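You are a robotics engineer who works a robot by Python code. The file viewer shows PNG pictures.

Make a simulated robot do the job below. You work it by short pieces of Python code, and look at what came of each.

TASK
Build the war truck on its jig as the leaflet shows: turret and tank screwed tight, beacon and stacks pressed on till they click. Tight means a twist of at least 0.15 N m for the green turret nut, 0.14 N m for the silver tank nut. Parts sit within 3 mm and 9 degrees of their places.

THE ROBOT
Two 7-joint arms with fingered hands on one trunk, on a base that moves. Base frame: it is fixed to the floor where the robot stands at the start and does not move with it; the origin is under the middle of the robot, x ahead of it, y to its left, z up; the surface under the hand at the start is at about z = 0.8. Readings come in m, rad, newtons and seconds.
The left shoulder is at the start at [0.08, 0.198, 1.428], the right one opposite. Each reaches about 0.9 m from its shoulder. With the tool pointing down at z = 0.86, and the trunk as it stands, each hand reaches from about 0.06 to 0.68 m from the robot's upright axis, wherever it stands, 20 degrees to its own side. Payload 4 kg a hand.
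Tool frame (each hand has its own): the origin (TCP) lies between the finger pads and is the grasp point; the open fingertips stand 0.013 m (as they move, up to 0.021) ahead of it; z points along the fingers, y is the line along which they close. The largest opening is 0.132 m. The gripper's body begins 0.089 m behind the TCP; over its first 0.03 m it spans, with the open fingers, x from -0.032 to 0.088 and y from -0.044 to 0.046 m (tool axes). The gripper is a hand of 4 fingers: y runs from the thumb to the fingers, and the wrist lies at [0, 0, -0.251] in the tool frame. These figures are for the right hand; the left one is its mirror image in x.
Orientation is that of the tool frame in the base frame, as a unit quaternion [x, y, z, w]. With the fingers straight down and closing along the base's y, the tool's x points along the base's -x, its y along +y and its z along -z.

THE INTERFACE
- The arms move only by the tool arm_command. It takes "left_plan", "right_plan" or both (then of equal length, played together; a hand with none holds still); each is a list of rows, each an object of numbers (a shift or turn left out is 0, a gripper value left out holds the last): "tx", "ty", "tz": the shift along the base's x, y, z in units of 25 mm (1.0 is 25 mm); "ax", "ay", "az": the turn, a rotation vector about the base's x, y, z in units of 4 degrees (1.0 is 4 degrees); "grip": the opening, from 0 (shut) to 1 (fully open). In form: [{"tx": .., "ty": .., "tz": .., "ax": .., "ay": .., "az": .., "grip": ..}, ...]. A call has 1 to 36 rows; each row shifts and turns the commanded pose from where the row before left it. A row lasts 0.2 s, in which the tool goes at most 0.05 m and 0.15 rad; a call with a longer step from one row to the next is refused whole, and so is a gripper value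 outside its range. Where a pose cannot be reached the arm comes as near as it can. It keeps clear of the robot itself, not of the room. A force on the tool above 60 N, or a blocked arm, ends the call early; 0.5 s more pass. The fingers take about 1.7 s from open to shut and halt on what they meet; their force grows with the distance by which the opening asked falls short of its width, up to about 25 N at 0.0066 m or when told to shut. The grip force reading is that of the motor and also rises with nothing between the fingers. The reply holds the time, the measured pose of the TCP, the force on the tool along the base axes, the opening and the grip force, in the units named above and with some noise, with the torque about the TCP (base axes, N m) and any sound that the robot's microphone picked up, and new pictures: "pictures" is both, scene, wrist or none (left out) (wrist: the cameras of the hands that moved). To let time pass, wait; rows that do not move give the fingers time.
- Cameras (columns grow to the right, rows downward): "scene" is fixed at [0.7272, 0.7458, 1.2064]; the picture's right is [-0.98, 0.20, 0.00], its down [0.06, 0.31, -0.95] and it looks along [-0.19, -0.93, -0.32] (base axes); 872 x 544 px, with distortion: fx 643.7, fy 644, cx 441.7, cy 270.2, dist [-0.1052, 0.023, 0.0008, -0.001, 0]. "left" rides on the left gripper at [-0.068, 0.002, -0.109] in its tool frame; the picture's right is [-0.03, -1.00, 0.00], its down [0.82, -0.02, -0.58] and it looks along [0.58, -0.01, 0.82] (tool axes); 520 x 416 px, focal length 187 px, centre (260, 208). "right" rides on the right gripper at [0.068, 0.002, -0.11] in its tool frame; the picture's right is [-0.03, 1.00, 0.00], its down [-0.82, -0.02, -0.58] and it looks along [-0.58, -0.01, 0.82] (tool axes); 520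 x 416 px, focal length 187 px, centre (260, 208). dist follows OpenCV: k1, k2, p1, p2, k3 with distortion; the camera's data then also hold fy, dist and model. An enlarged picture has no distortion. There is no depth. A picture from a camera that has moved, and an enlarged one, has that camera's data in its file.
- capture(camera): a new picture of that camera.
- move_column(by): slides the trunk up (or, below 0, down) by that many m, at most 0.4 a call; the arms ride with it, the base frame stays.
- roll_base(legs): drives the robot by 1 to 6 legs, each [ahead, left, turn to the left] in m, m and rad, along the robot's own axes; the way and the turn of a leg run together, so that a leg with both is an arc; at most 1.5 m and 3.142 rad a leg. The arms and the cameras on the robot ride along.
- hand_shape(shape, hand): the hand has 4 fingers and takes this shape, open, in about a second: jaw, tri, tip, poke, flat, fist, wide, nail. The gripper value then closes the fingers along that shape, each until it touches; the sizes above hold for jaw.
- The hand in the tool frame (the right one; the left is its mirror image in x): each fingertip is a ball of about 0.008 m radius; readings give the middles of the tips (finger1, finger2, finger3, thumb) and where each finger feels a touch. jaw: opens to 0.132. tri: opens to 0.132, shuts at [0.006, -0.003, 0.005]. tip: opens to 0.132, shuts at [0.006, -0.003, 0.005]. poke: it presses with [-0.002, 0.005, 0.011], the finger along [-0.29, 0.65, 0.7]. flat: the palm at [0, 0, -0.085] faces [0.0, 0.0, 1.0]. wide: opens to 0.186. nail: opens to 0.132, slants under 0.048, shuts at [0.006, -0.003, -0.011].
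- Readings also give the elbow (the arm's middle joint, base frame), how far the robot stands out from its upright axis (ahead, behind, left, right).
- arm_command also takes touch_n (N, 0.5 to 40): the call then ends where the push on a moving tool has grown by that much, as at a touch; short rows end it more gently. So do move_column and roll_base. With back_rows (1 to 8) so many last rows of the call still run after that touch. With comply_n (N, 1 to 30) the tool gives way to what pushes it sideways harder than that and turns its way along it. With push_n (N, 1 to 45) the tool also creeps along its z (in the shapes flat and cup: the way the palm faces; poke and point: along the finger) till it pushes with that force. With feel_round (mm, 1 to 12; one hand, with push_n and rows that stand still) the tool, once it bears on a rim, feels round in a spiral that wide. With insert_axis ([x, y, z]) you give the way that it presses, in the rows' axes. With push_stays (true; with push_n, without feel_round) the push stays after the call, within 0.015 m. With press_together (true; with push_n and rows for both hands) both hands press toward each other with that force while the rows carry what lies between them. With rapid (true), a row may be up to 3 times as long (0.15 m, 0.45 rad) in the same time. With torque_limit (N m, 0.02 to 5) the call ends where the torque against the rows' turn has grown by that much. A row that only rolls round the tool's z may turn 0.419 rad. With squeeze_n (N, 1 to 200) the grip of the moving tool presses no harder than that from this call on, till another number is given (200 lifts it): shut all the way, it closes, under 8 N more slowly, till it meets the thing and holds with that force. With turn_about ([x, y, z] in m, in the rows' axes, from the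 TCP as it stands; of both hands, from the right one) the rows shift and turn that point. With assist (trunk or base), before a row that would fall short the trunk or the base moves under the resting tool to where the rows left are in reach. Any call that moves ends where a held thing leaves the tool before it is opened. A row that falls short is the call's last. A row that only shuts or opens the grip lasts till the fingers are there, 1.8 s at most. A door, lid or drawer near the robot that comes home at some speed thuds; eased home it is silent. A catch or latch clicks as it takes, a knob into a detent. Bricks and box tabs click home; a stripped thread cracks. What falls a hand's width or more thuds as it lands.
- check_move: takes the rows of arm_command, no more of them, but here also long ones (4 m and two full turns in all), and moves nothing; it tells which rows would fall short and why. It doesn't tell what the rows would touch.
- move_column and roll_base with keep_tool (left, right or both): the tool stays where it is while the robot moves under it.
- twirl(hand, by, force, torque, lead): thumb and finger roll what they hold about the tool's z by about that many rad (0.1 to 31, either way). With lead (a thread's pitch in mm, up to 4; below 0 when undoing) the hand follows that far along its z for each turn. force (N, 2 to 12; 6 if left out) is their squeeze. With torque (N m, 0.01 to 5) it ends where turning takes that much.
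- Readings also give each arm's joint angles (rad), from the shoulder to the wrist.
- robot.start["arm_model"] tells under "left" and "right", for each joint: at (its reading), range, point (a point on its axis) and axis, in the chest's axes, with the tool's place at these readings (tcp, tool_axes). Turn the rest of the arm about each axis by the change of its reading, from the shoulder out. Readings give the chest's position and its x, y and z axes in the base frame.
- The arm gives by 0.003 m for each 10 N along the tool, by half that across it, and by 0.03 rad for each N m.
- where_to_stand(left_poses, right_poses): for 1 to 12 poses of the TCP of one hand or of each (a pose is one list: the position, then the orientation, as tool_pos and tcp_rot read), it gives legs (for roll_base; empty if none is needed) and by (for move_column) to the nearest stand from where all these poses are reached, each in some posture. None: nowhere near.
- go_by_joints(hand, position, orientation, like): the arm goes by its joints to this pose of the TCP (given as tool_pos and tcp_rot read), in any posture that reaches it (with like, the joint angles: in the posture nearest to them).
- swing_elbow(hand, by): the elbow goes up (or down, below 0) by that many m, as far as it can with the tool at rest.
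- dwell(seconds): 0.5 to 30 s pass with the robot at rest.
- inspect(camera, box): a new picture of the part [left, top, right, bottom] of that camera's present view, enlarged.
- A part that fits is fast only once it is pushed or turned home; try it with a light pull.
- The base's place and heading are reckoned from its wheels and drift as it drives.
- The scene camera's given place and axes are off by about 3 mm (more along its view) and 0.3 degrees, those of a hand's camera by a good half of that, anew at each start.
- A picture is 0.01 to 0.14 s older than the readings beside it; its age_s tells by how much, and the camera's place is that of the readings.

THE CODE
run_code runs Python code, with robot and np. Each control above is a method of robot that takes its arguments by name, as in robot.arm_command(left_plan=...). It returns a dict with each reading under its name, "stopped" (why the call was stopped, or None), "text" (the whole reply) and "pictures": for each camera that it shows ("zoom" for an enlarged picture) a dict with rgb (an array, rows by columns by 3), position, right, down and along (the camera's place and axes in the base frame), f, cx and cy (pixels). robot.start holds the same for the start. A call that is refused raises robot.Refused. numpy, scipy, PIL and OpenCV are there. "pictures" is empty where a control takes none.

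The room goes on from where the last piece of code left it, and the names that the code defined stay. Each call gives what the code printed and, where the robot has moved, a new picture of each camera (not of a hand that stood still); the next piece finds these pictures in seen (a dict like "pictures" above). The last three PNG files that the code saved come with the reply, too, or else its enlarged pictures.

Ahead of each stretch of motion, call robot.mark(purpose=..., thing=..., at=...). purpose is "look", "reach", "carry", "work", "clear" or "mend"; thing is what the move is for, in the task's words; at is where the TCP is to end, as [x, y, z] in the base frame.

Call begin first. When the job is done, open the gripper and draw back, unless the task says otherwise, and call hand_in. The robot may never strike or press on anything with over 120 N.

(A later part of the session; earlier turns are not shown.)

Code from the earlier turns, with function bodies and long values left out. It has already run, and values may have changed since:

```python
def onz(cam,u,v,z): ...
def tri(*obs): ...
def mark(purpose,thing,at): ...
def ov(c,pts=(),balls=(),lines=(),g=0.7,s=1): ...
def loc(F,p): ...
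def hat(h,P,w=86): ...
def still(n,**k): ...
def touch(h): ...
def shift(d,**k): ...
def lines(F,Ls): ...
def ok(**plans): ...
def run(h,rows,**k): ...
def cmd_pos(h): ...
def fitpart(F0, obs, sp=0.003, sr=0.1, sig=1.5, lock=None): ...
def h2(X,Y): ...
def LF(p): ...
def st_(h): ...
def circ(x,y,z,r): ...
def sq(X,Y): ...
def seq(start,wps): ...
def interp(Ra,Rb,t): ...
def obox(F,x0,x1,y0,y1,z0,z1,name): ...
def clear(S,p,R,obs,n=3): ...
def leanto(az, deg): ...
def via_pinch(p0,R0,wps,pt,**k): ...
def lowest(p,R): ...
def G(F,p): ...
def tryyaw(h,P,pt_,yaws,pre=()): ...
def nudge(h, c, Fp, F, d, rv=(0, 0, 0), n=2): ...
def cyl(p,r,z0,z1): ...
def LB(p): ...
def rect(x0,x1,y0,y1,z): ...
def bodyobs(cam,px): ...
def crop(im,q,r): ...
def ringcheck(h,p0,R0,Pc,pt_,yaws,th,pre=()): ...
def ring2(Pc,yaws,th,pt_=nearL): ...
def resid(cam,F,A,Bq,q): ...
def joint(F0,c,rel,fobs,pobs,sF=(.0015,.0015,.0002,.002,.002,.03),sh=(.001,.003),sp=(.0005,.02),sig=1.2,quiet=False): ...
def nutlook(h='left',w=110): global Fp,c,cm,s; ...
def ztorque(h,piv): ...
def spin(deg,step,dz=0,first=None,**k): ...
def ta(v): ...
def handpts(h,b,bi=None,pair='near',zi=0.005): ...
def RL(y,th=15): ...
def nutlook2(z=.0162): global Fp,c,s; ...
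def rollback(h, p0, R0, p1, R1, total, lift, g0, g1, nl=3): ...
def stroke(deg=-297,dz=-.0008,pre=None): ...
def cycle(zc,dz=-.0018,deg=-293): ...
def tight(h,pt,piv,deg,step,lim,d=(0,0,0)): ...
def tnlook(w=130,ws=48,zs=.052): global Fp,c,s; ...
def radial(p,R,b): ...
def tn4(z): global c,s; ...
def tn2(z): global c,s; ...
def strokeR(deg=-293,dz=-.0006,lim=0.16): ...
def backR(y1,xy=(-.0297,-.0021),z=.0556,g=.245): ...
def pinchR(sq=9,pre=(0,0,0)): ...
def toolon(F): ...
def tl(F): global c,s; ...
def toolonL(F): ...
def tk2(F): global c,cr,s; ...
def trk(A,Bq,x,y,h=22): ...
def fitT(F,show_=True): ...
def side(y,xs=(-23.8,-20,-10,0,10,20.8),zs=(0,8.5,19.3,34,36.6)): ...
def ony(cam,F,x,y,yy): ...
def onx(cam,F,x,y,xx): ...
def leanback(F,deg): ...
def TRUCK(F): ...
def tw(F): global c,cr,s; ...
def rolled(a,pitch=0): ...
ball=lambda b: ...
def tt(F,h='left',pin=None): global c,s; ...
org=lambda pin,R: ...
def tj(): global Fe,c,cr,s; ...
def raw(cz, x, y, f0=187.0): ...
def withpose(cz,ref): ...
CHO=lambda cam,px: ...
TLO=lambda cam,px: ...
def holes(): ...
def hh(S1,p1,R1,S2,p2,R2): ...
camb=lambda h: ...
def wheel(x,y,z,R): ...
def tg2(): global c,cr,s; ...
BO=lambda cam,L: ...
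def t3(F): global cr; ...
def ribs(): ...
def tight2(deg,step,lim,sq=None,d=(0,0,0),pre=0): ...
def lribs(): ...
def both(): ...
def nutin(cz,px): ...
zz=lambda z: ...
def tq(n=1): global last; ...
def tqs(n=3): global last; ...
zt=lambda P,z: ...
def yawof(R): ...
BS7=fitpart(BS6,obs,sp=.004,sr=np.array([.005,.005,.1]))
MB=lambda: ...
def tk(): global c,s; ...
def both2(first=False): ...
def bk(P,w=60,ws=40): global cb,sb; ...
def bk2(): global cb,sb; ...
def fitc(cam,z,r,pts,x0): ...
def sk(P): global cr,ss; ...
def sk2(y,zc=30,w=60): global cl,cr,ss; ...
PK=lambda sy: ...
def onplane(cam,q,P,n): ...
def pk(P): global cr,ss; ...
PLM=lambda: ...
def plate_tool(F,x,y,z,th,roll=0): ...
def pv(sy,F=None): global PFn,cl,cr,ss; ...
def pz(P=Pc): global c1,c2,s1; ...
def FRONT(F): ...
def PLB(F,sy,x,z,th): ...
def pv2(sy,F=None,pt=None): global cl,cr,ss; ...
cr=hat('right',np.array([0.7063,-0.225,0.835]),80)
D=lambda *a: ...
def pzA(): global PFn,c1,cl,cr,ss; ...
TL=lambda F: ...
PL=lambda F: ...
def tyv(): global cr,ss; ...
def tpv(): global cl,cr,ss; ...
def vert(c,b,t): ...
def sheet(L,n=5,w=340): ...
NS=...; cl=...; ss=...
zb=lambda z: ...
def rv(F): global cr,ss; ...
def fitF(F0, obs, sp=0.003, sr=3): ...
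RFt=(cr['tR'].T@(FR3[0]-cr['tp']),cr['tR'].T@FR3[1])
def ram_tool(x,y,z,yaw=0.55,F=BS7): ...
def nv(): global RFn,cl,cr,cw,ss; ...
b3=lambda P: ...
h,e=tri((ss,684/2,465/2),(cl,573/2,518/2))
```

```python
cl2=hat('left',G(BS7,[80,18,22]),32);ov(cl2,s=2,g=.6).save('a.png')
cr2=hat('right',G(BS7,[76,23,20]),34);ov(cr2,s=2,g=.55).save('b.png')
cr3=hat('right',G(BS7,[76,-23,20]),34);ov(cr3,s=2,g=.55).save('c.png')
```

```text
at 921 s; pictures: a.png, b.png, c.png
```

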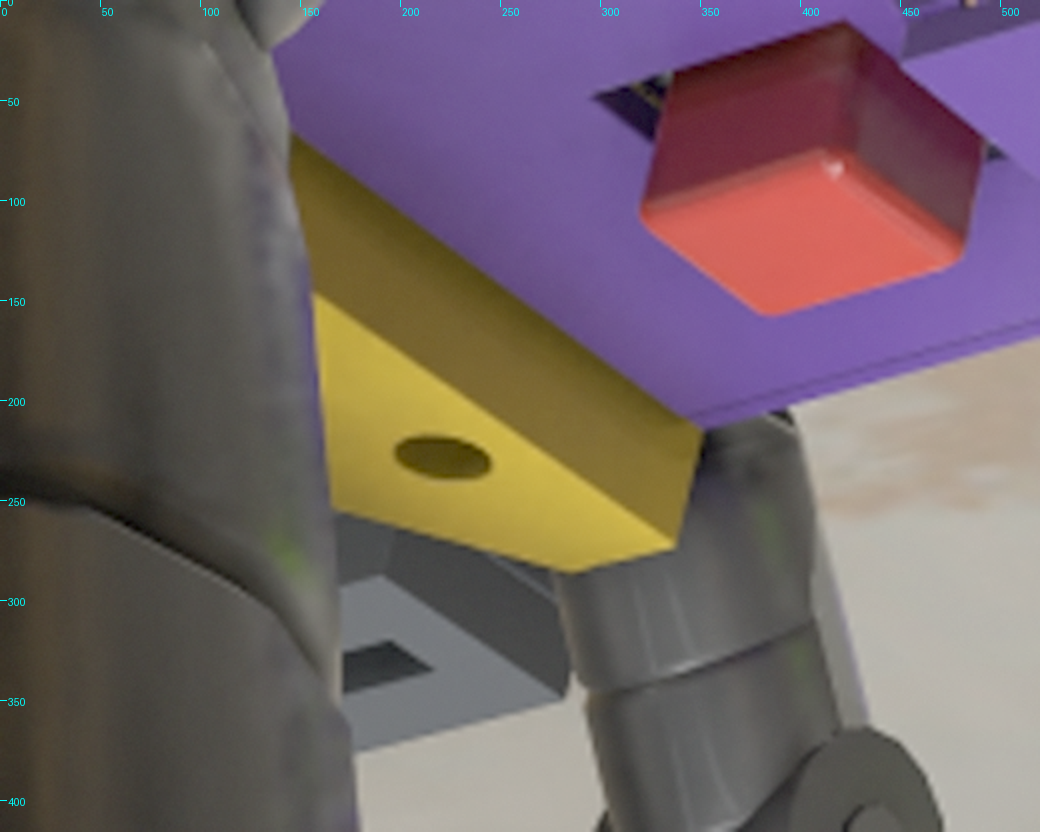

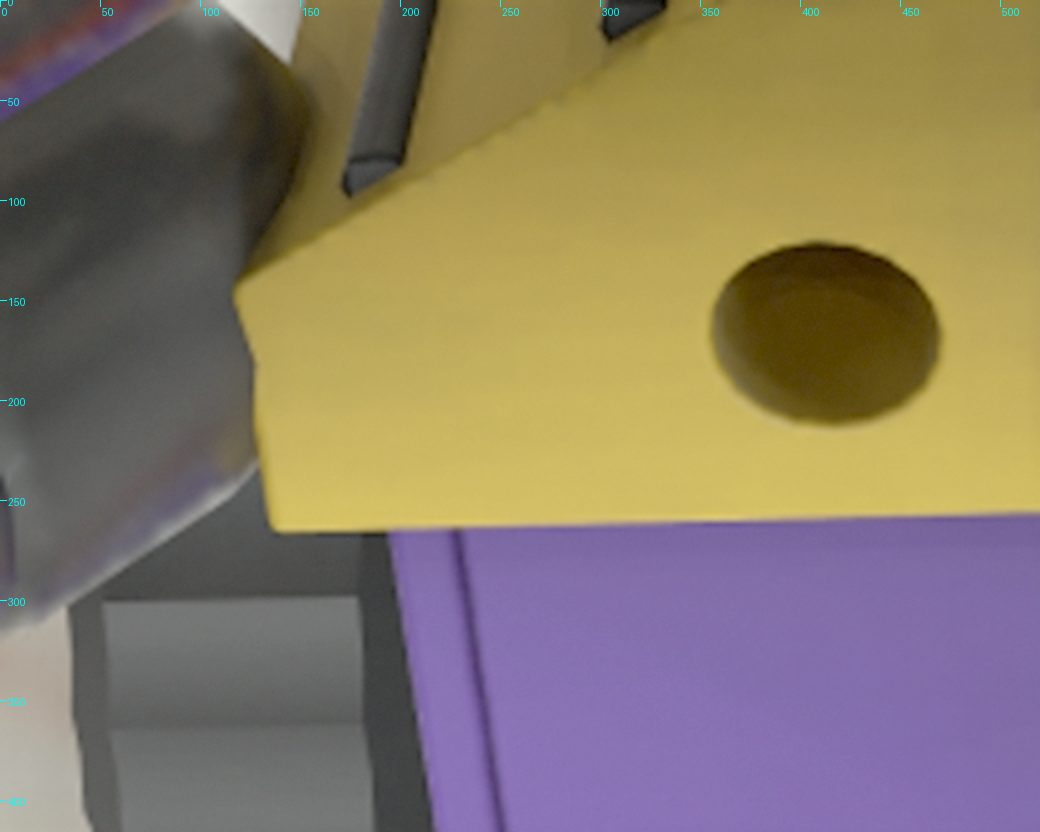

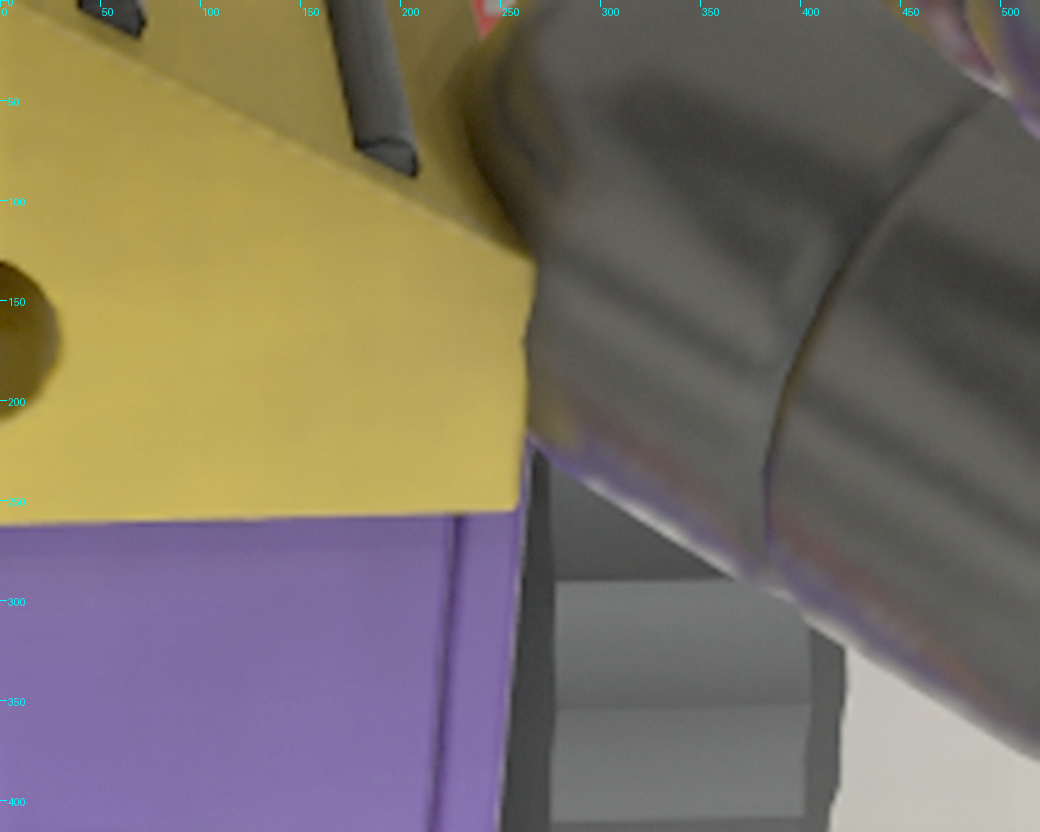

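```python
run('right',[shift(D(-0.5,-0.8,-1.2))]+[shift(D(0,0,-1.3)) for _ in range(4)]+still(1),touch_n=1.2)
touch('right');nv()
cl2=hat('left',G(BS7,[80,18,20]),32);ov(cl2,s=2,g=.6).save('c.png')
```

```text
t 924.2 stopped: None
right [ 0.5872 -0.0669  0.873 ] yaw,pitch,roll [90.6  0.6 -0.4] F [0.1 0.6 0.6] M [-0.01  0.03 -0.01] w 0.0114 gf 6.2 q [-0.26 -0.33  0.83  1.36  2.24  2.39 -0.65]
["right joints allow a turn about the tool's z of: [3.84, -2.618]"]
[[0.0181, 0.0059, 0.0068], [-0.0178, 0.0313, 0.0043], [-0.0178, -0.032, 0.0047], [0.0195, -0.0032, 0.005]] ['right_touch: [-, [-0.0165, 0.0245, 0.0057], [-0.0181, -0.026, 0.0053], -]']
ram [85.2  1.1 -0.4] [0.4 0.1 0.1]
at 927 s; pictures: scene, right, a.png, b.png, c.png
```

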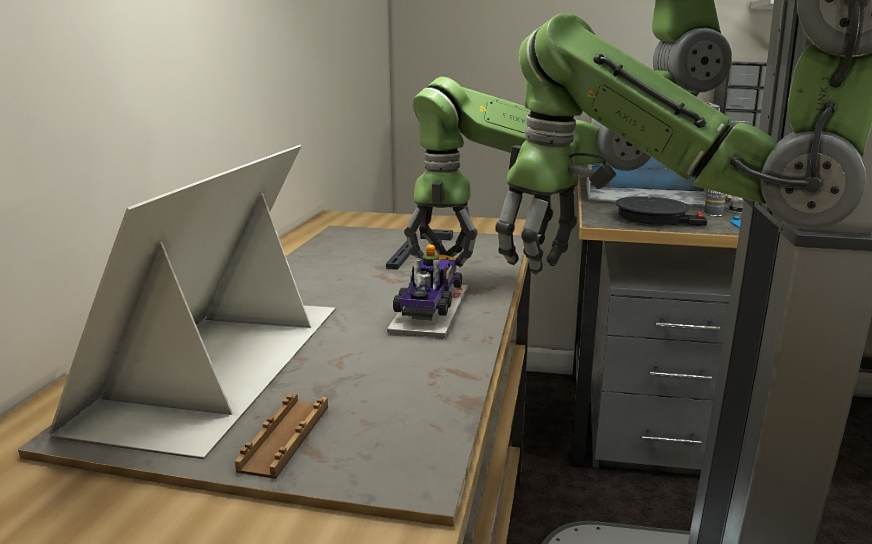

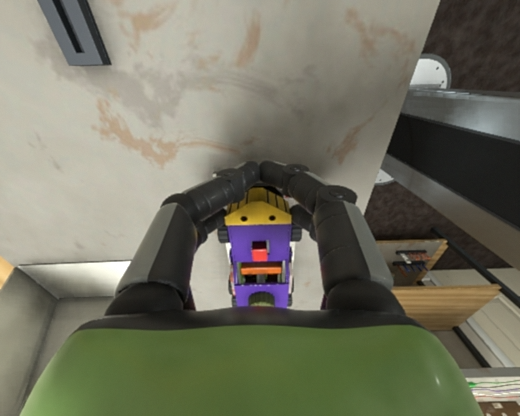

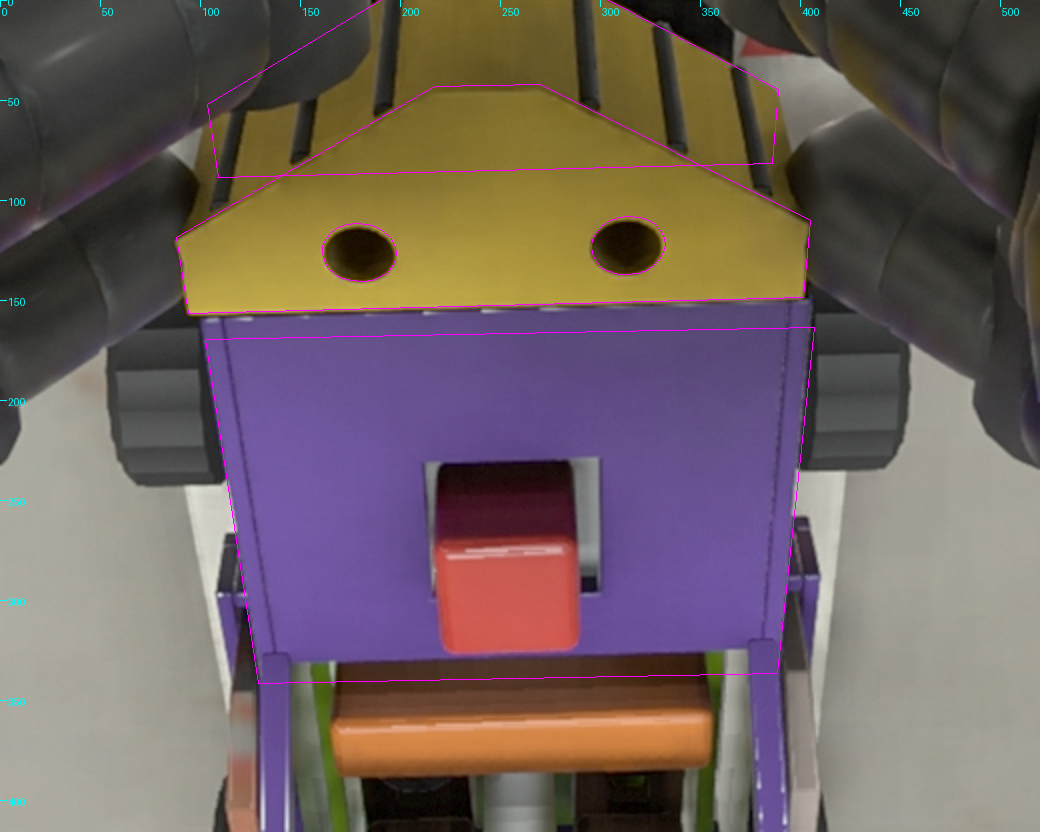

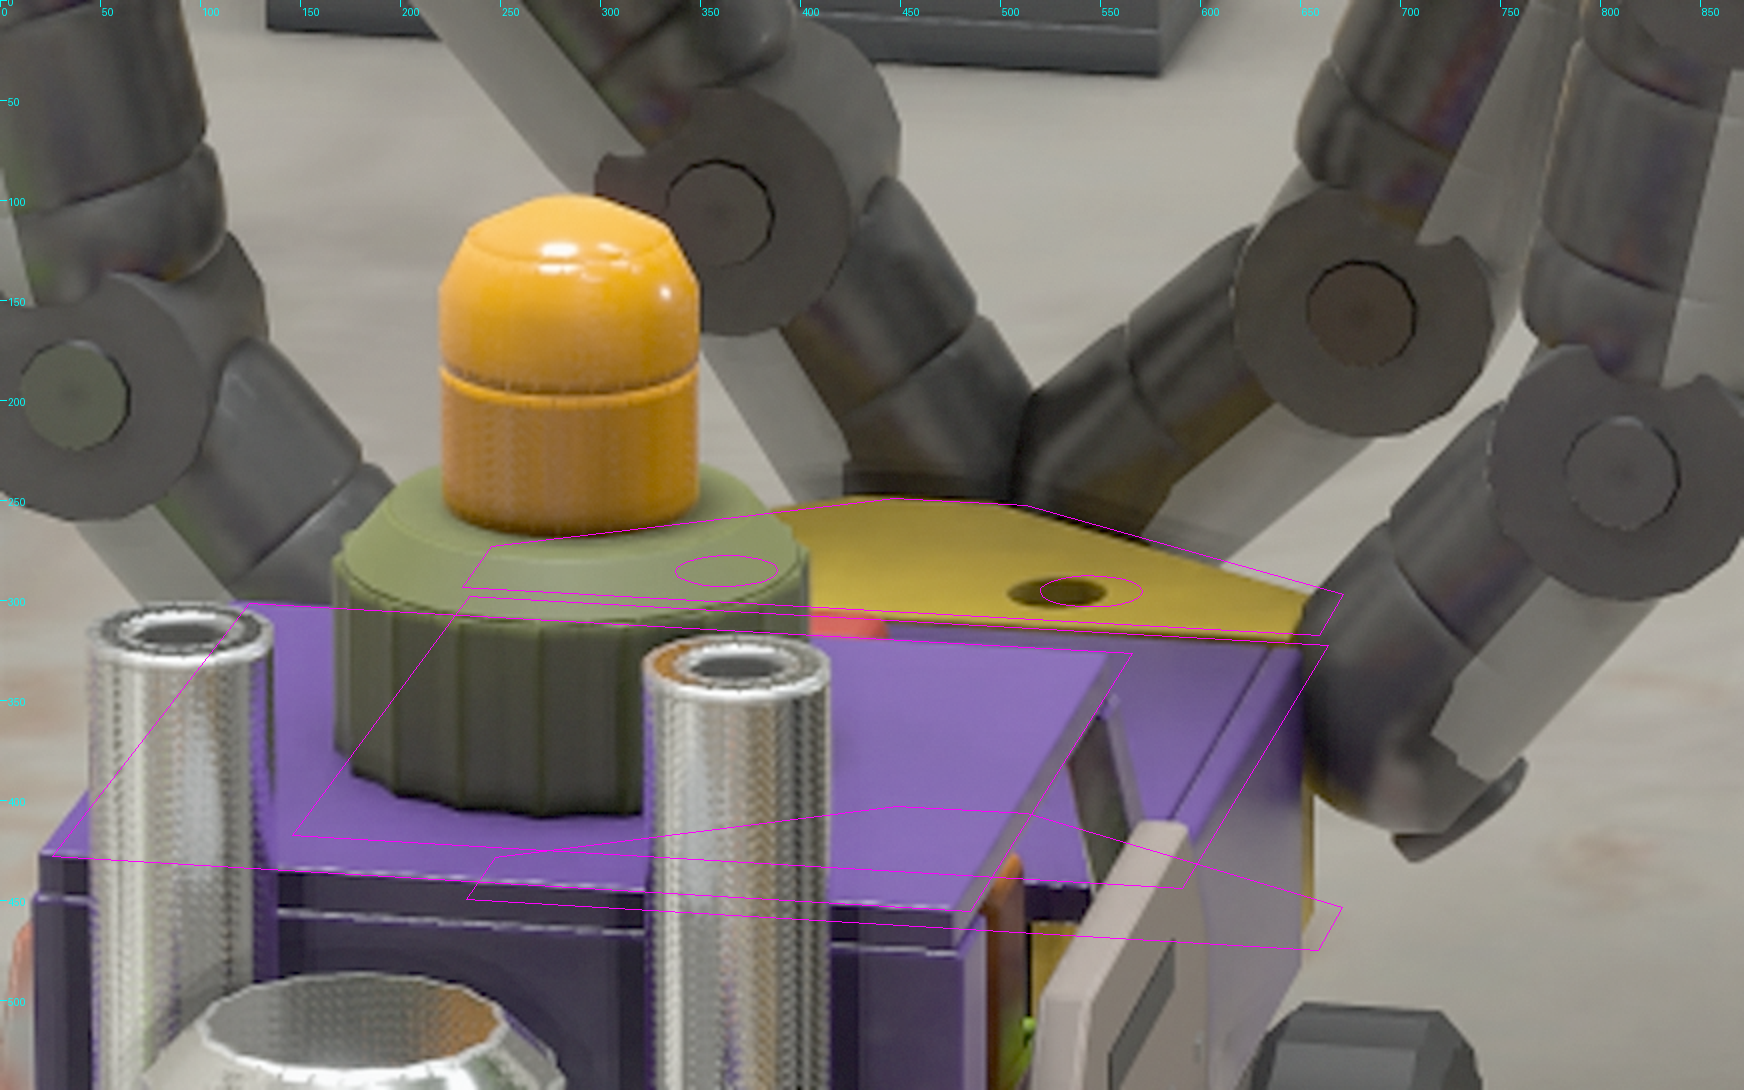

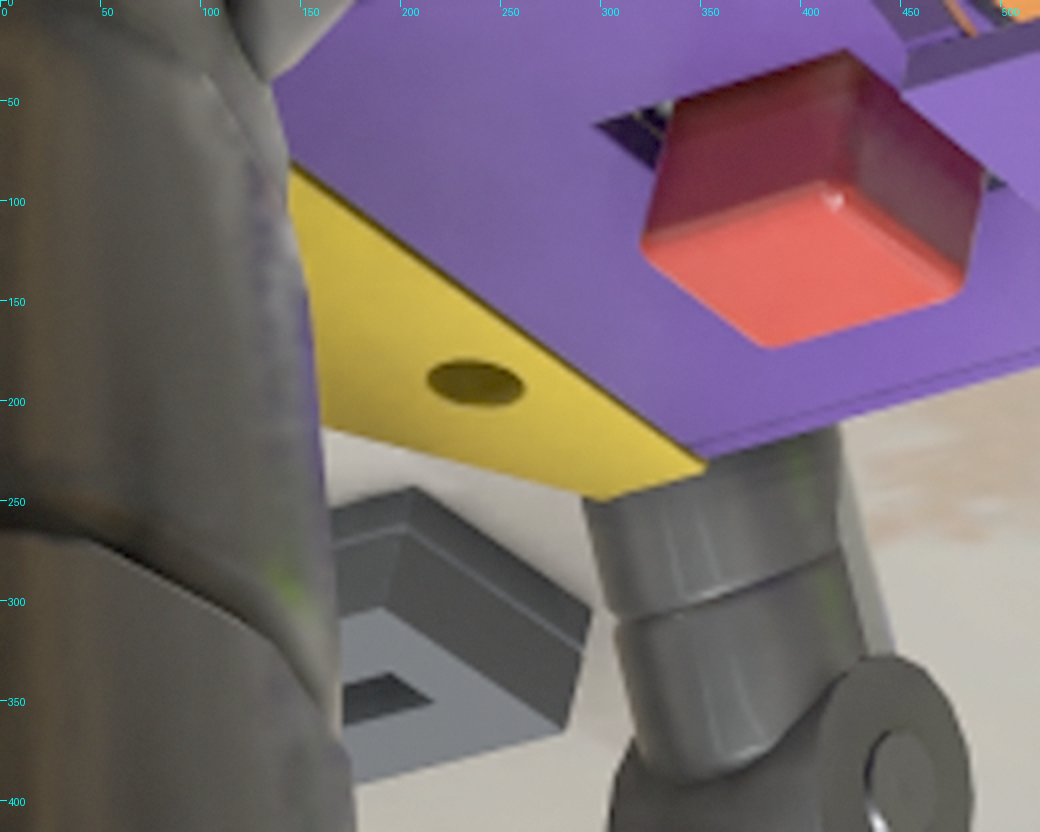

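```python
run('right',[shift(D(0.2,0,-1.5))]+[shift(D(0,0,-1.5)) for _ in range(3)]+[shift(D(0,0,-1.0)) for _ in range(2)]+still(1),touch_n=1.0)
touch('right');nv()
```

```text
t 931.6 stopped: stopped in row 7 (right hand): the force on the tool changed by as much as was asked; the commanded pose now lies on the row's line, as far along as the tool got
right [ 0.5887 -0.0655  0.8647] yaw,pitch,roll [90.6  0.6 -0.4] F [-0.7 -0.4  1.5] M [0.01 0.03 0.01] w 0.0108 gf 5.9 q [-0.26 -0.32  0.8   1.36  2.26  2.35 -0.62]
["right joints allow a turn about the tool's z of: [3.84, -2.618]", "stopped in row 7 (right hand): the force on the tool changed by as much as was asked; the commanded pose now lies on the row's line, as far along as the tool got"]
[[0.0183, 0.0051, 0.0054], [-0.0177, 0.03, 0.0048], [-0.0186, -0.0302, 0.0046], [0.0187, -0.0026, 0.0052]] ['right_touch: [-, [-0.0182, 0.0258, 0.0049], [-0.0179, -0.0258, 0.0056], -]']
ram [84.3  1.7 -8.7] [0.4 0.2 0.1]
at 932 s; pictures: scene, right, a.png, b.png, c.png
```

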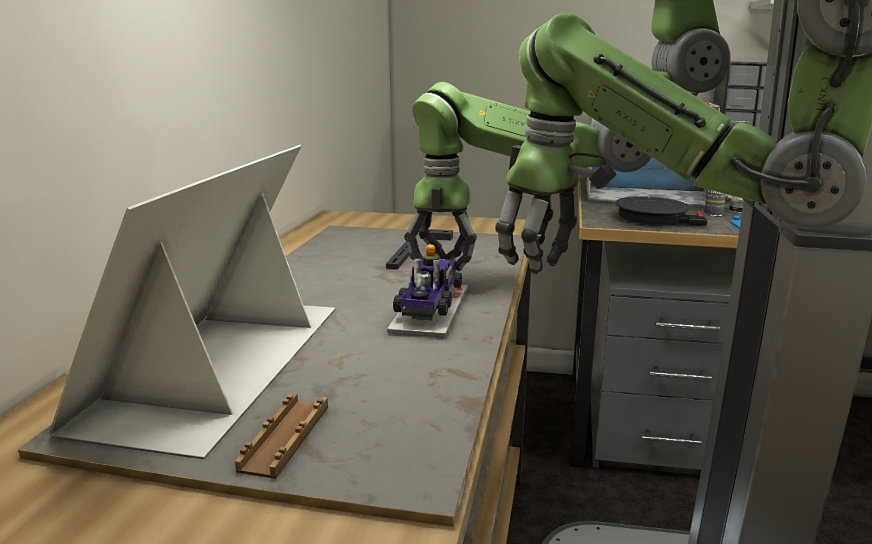

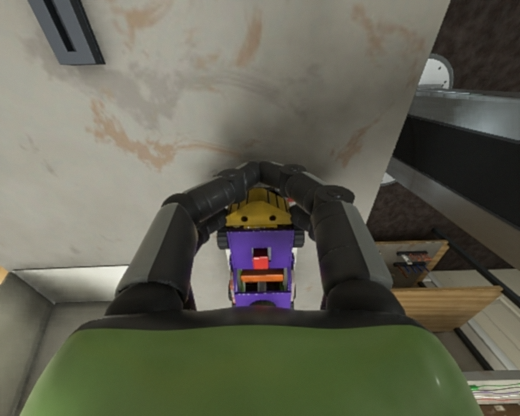

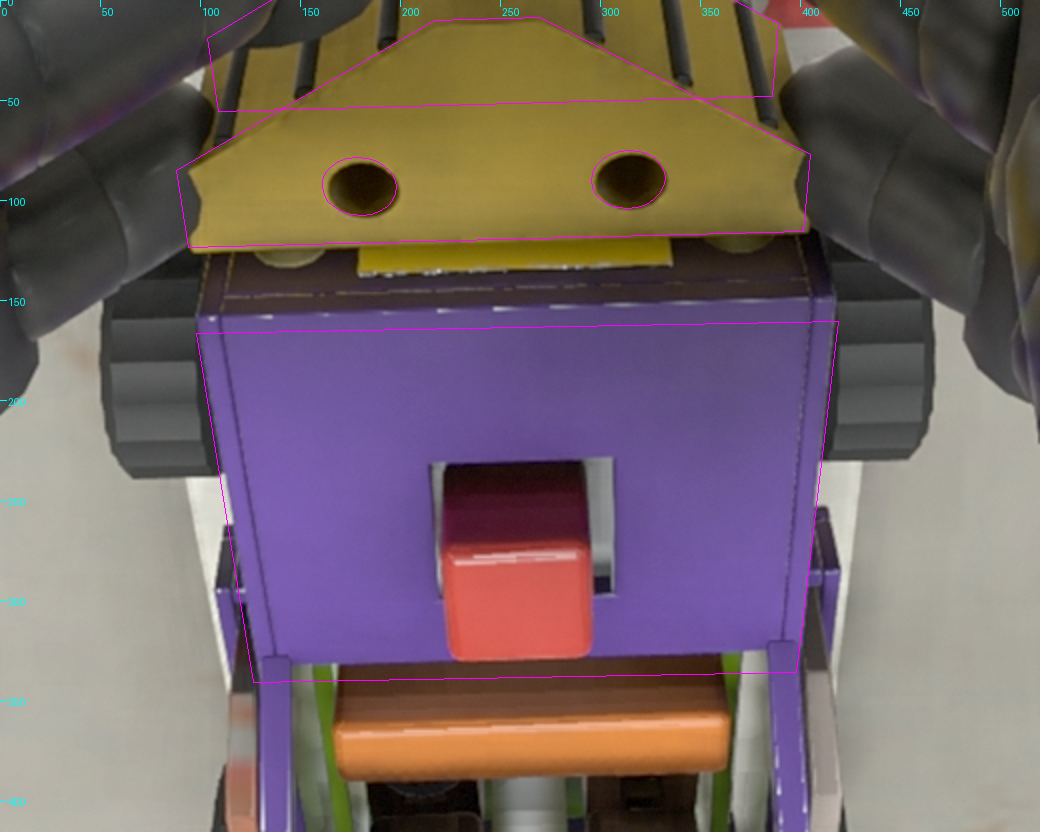

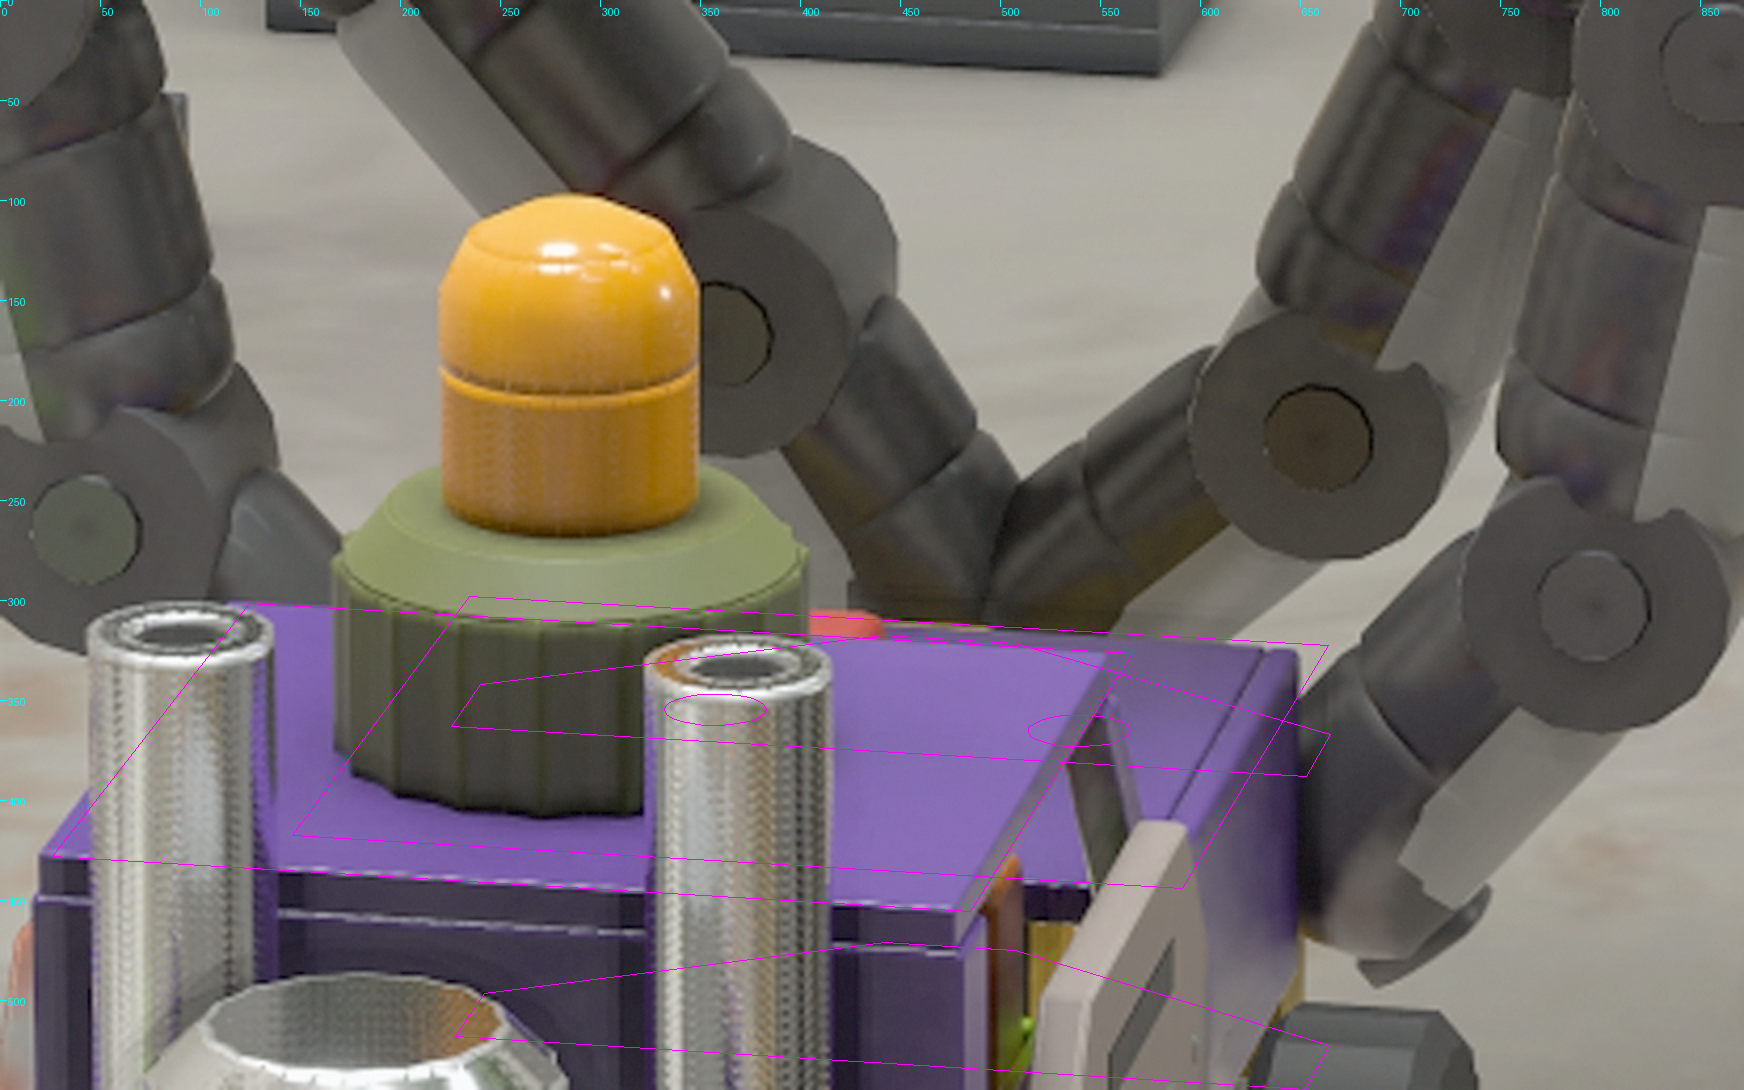

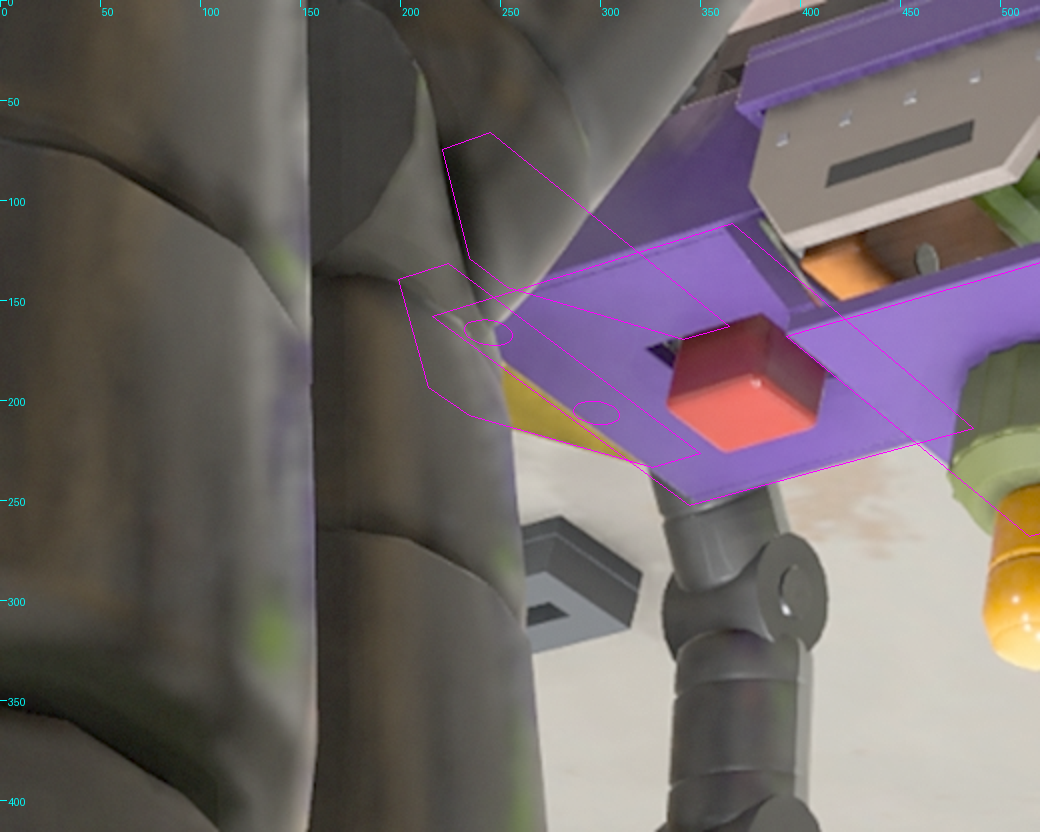

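```python
p0,R0=st_('right')
pe_=p0+D(45,0,85)
mark('clear','yellow ram',pe_)
run('right',still(1,grip=0.064/0.132)+still(1))
touch('right');nv()
```

```text
t 936.0 stopped: None
right [ 0.5888 -0.0655  0.8647] yaw,pitch,roll [90.6  0.6 -0.4] F [-0.   0.1  0.1] M [ 0.   -0.03  0.02] w 0.0636 gf 0.1 q [-0.26 -0.32  0.8   1.36  2.26  2.35 -0.62]
["right joints allow a turn about the tool's z of: [3.84, -2.618]"]
[[0.0177, 0.0392, 0.0051], [-0.018, 0.0403, 0.0052], [-0.0176, -0.0401, 0.0058], [0.0187, -0.0395, 0.0051]] []
ram [84.2  1.8 -8.7] [0.4 0.2 0.1]
at 936 s; pictures: scene, right, a.png, b.png, c.png
```

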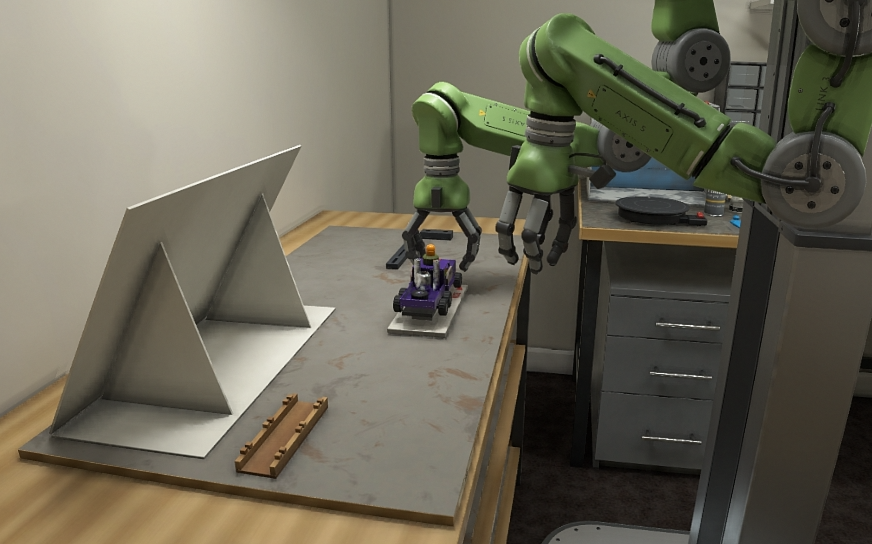

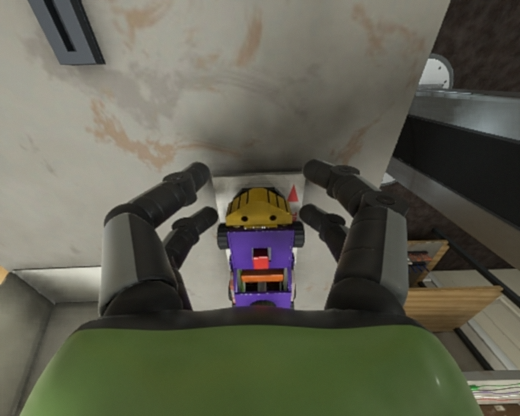

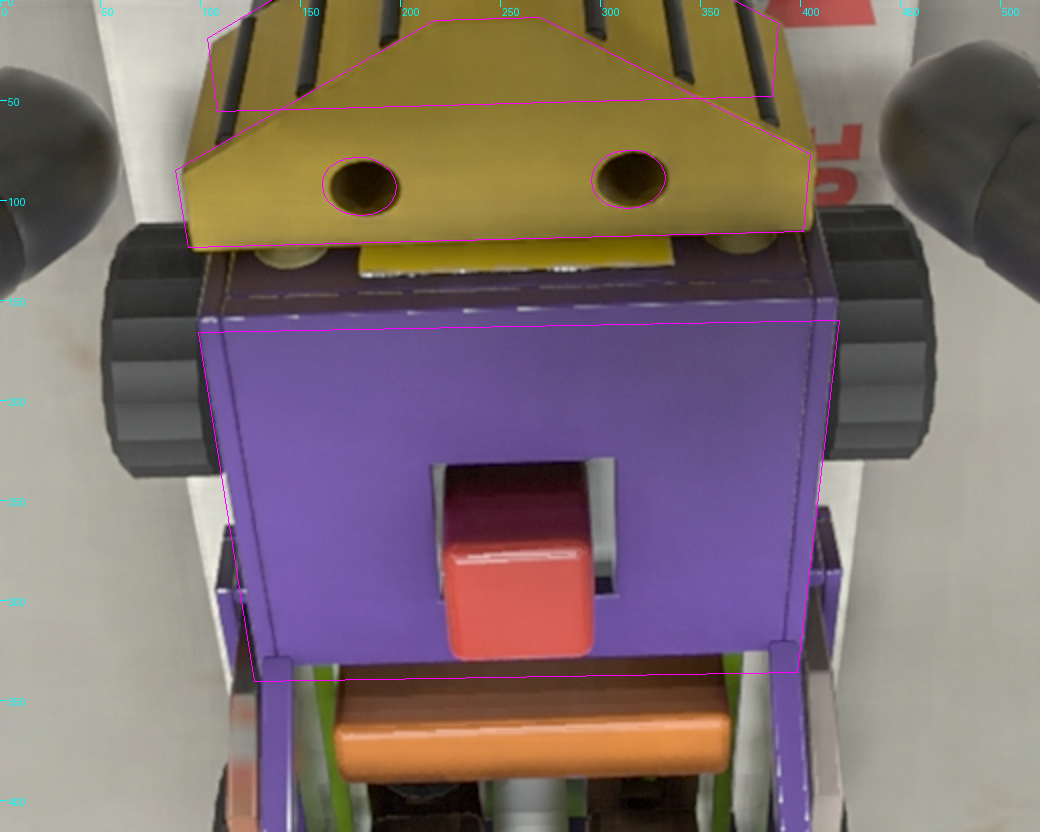

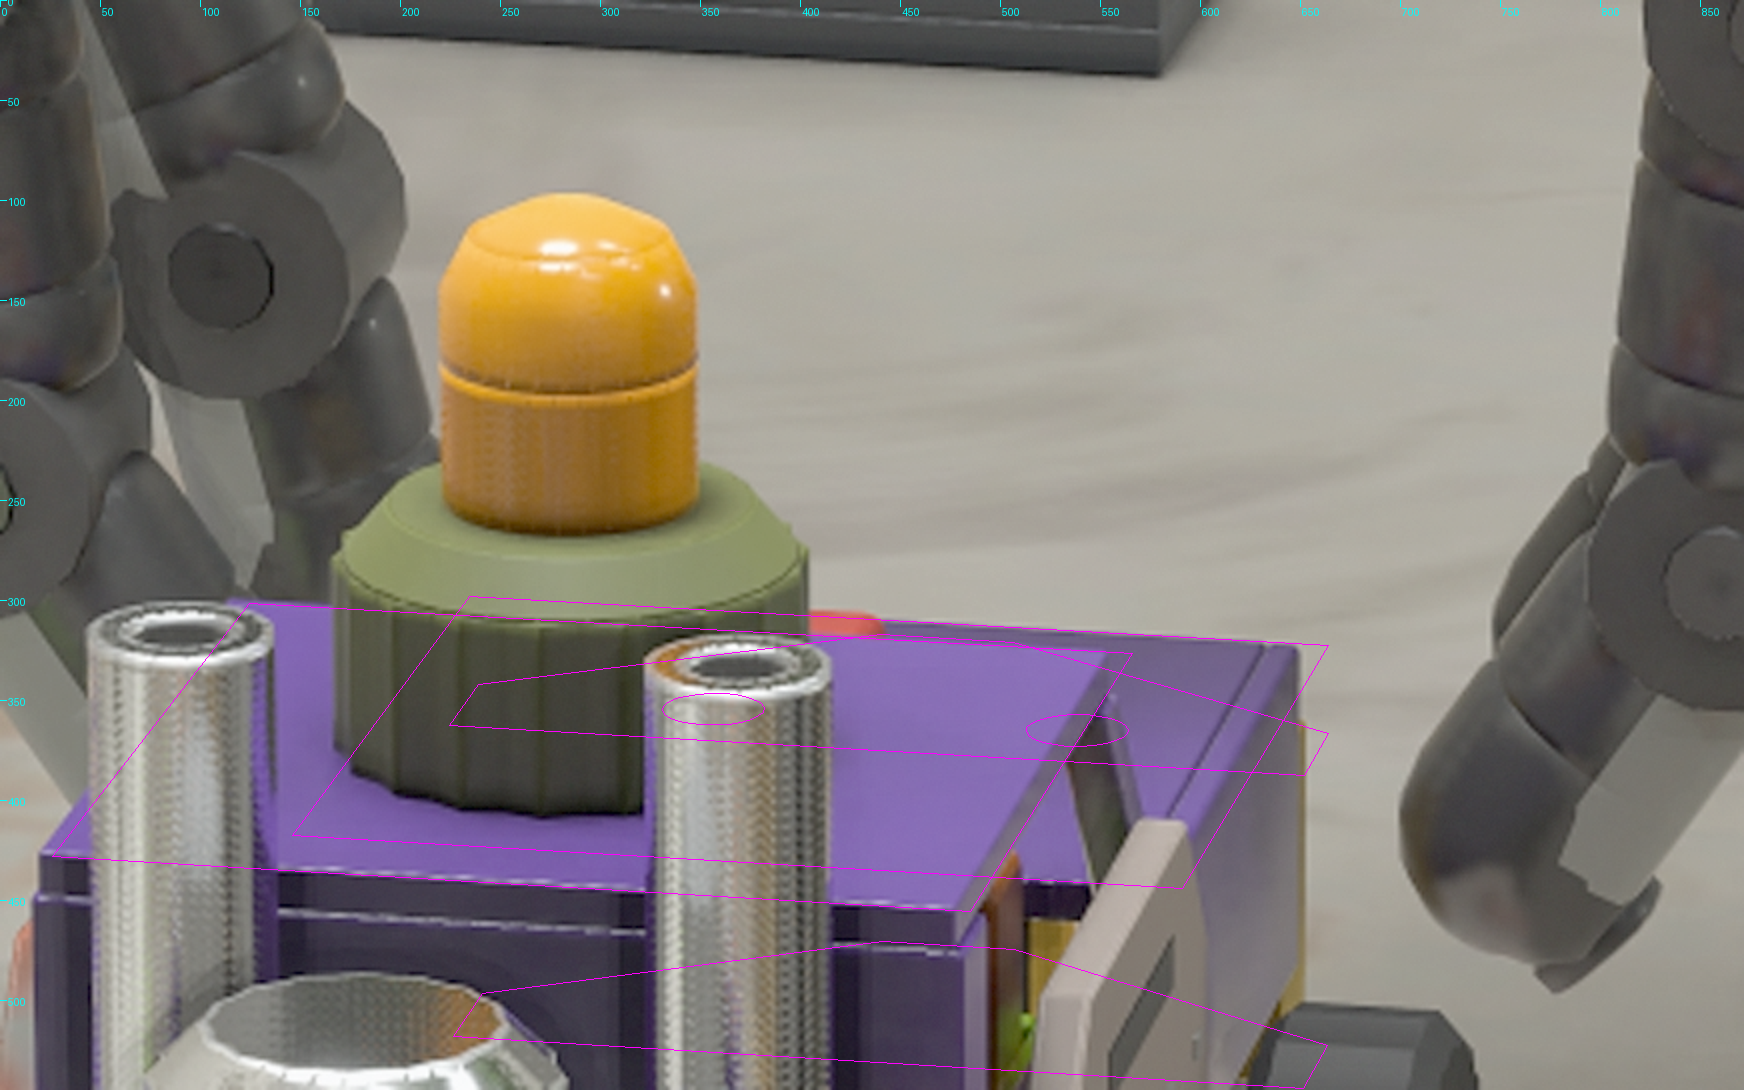

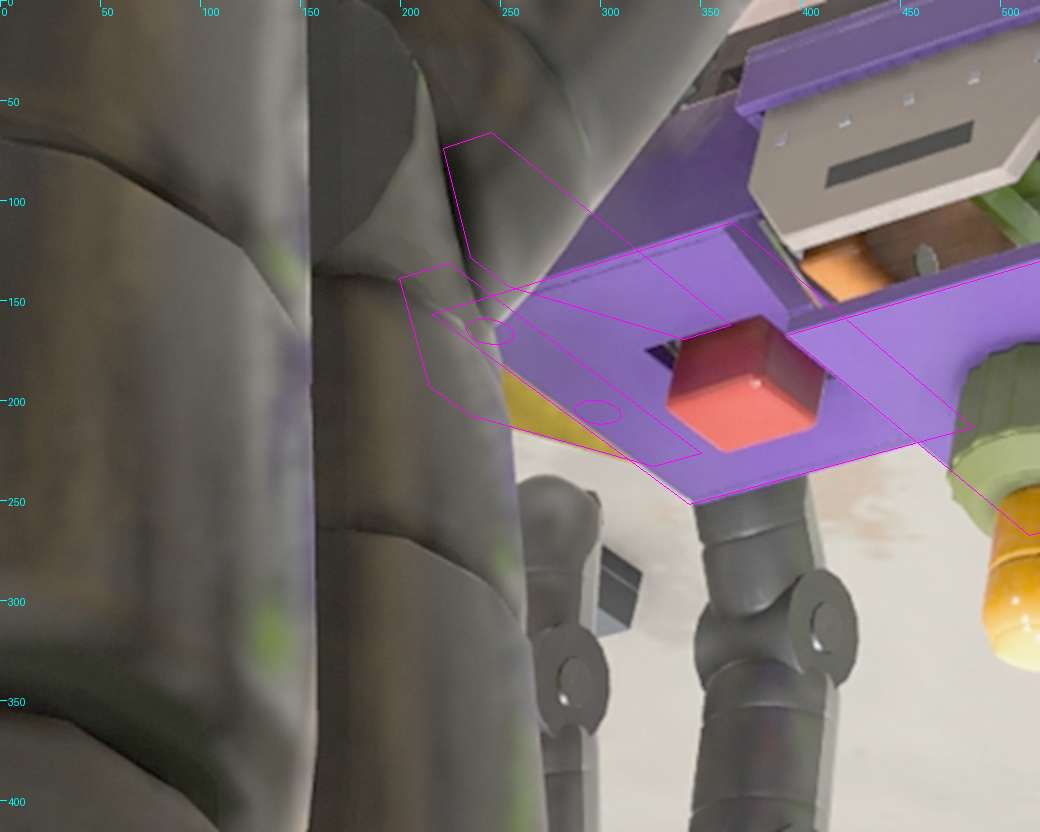

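```python
c1=hat('right',G(BS7,[92,2,-2]),80);ov(c1,s=2,g=.5).save('a.png')
c2=hat('right',G(BS7,[18,1,18]),70);ov(c2,s=2,g=.4).save('b.png')
c3=hat('left',G(BS7,[2,-10,20]),44);ov(c3,s=2,g=.45).save('c.png')
```

```text
at 936 s; pictures: a.png, b.png, c.png
```

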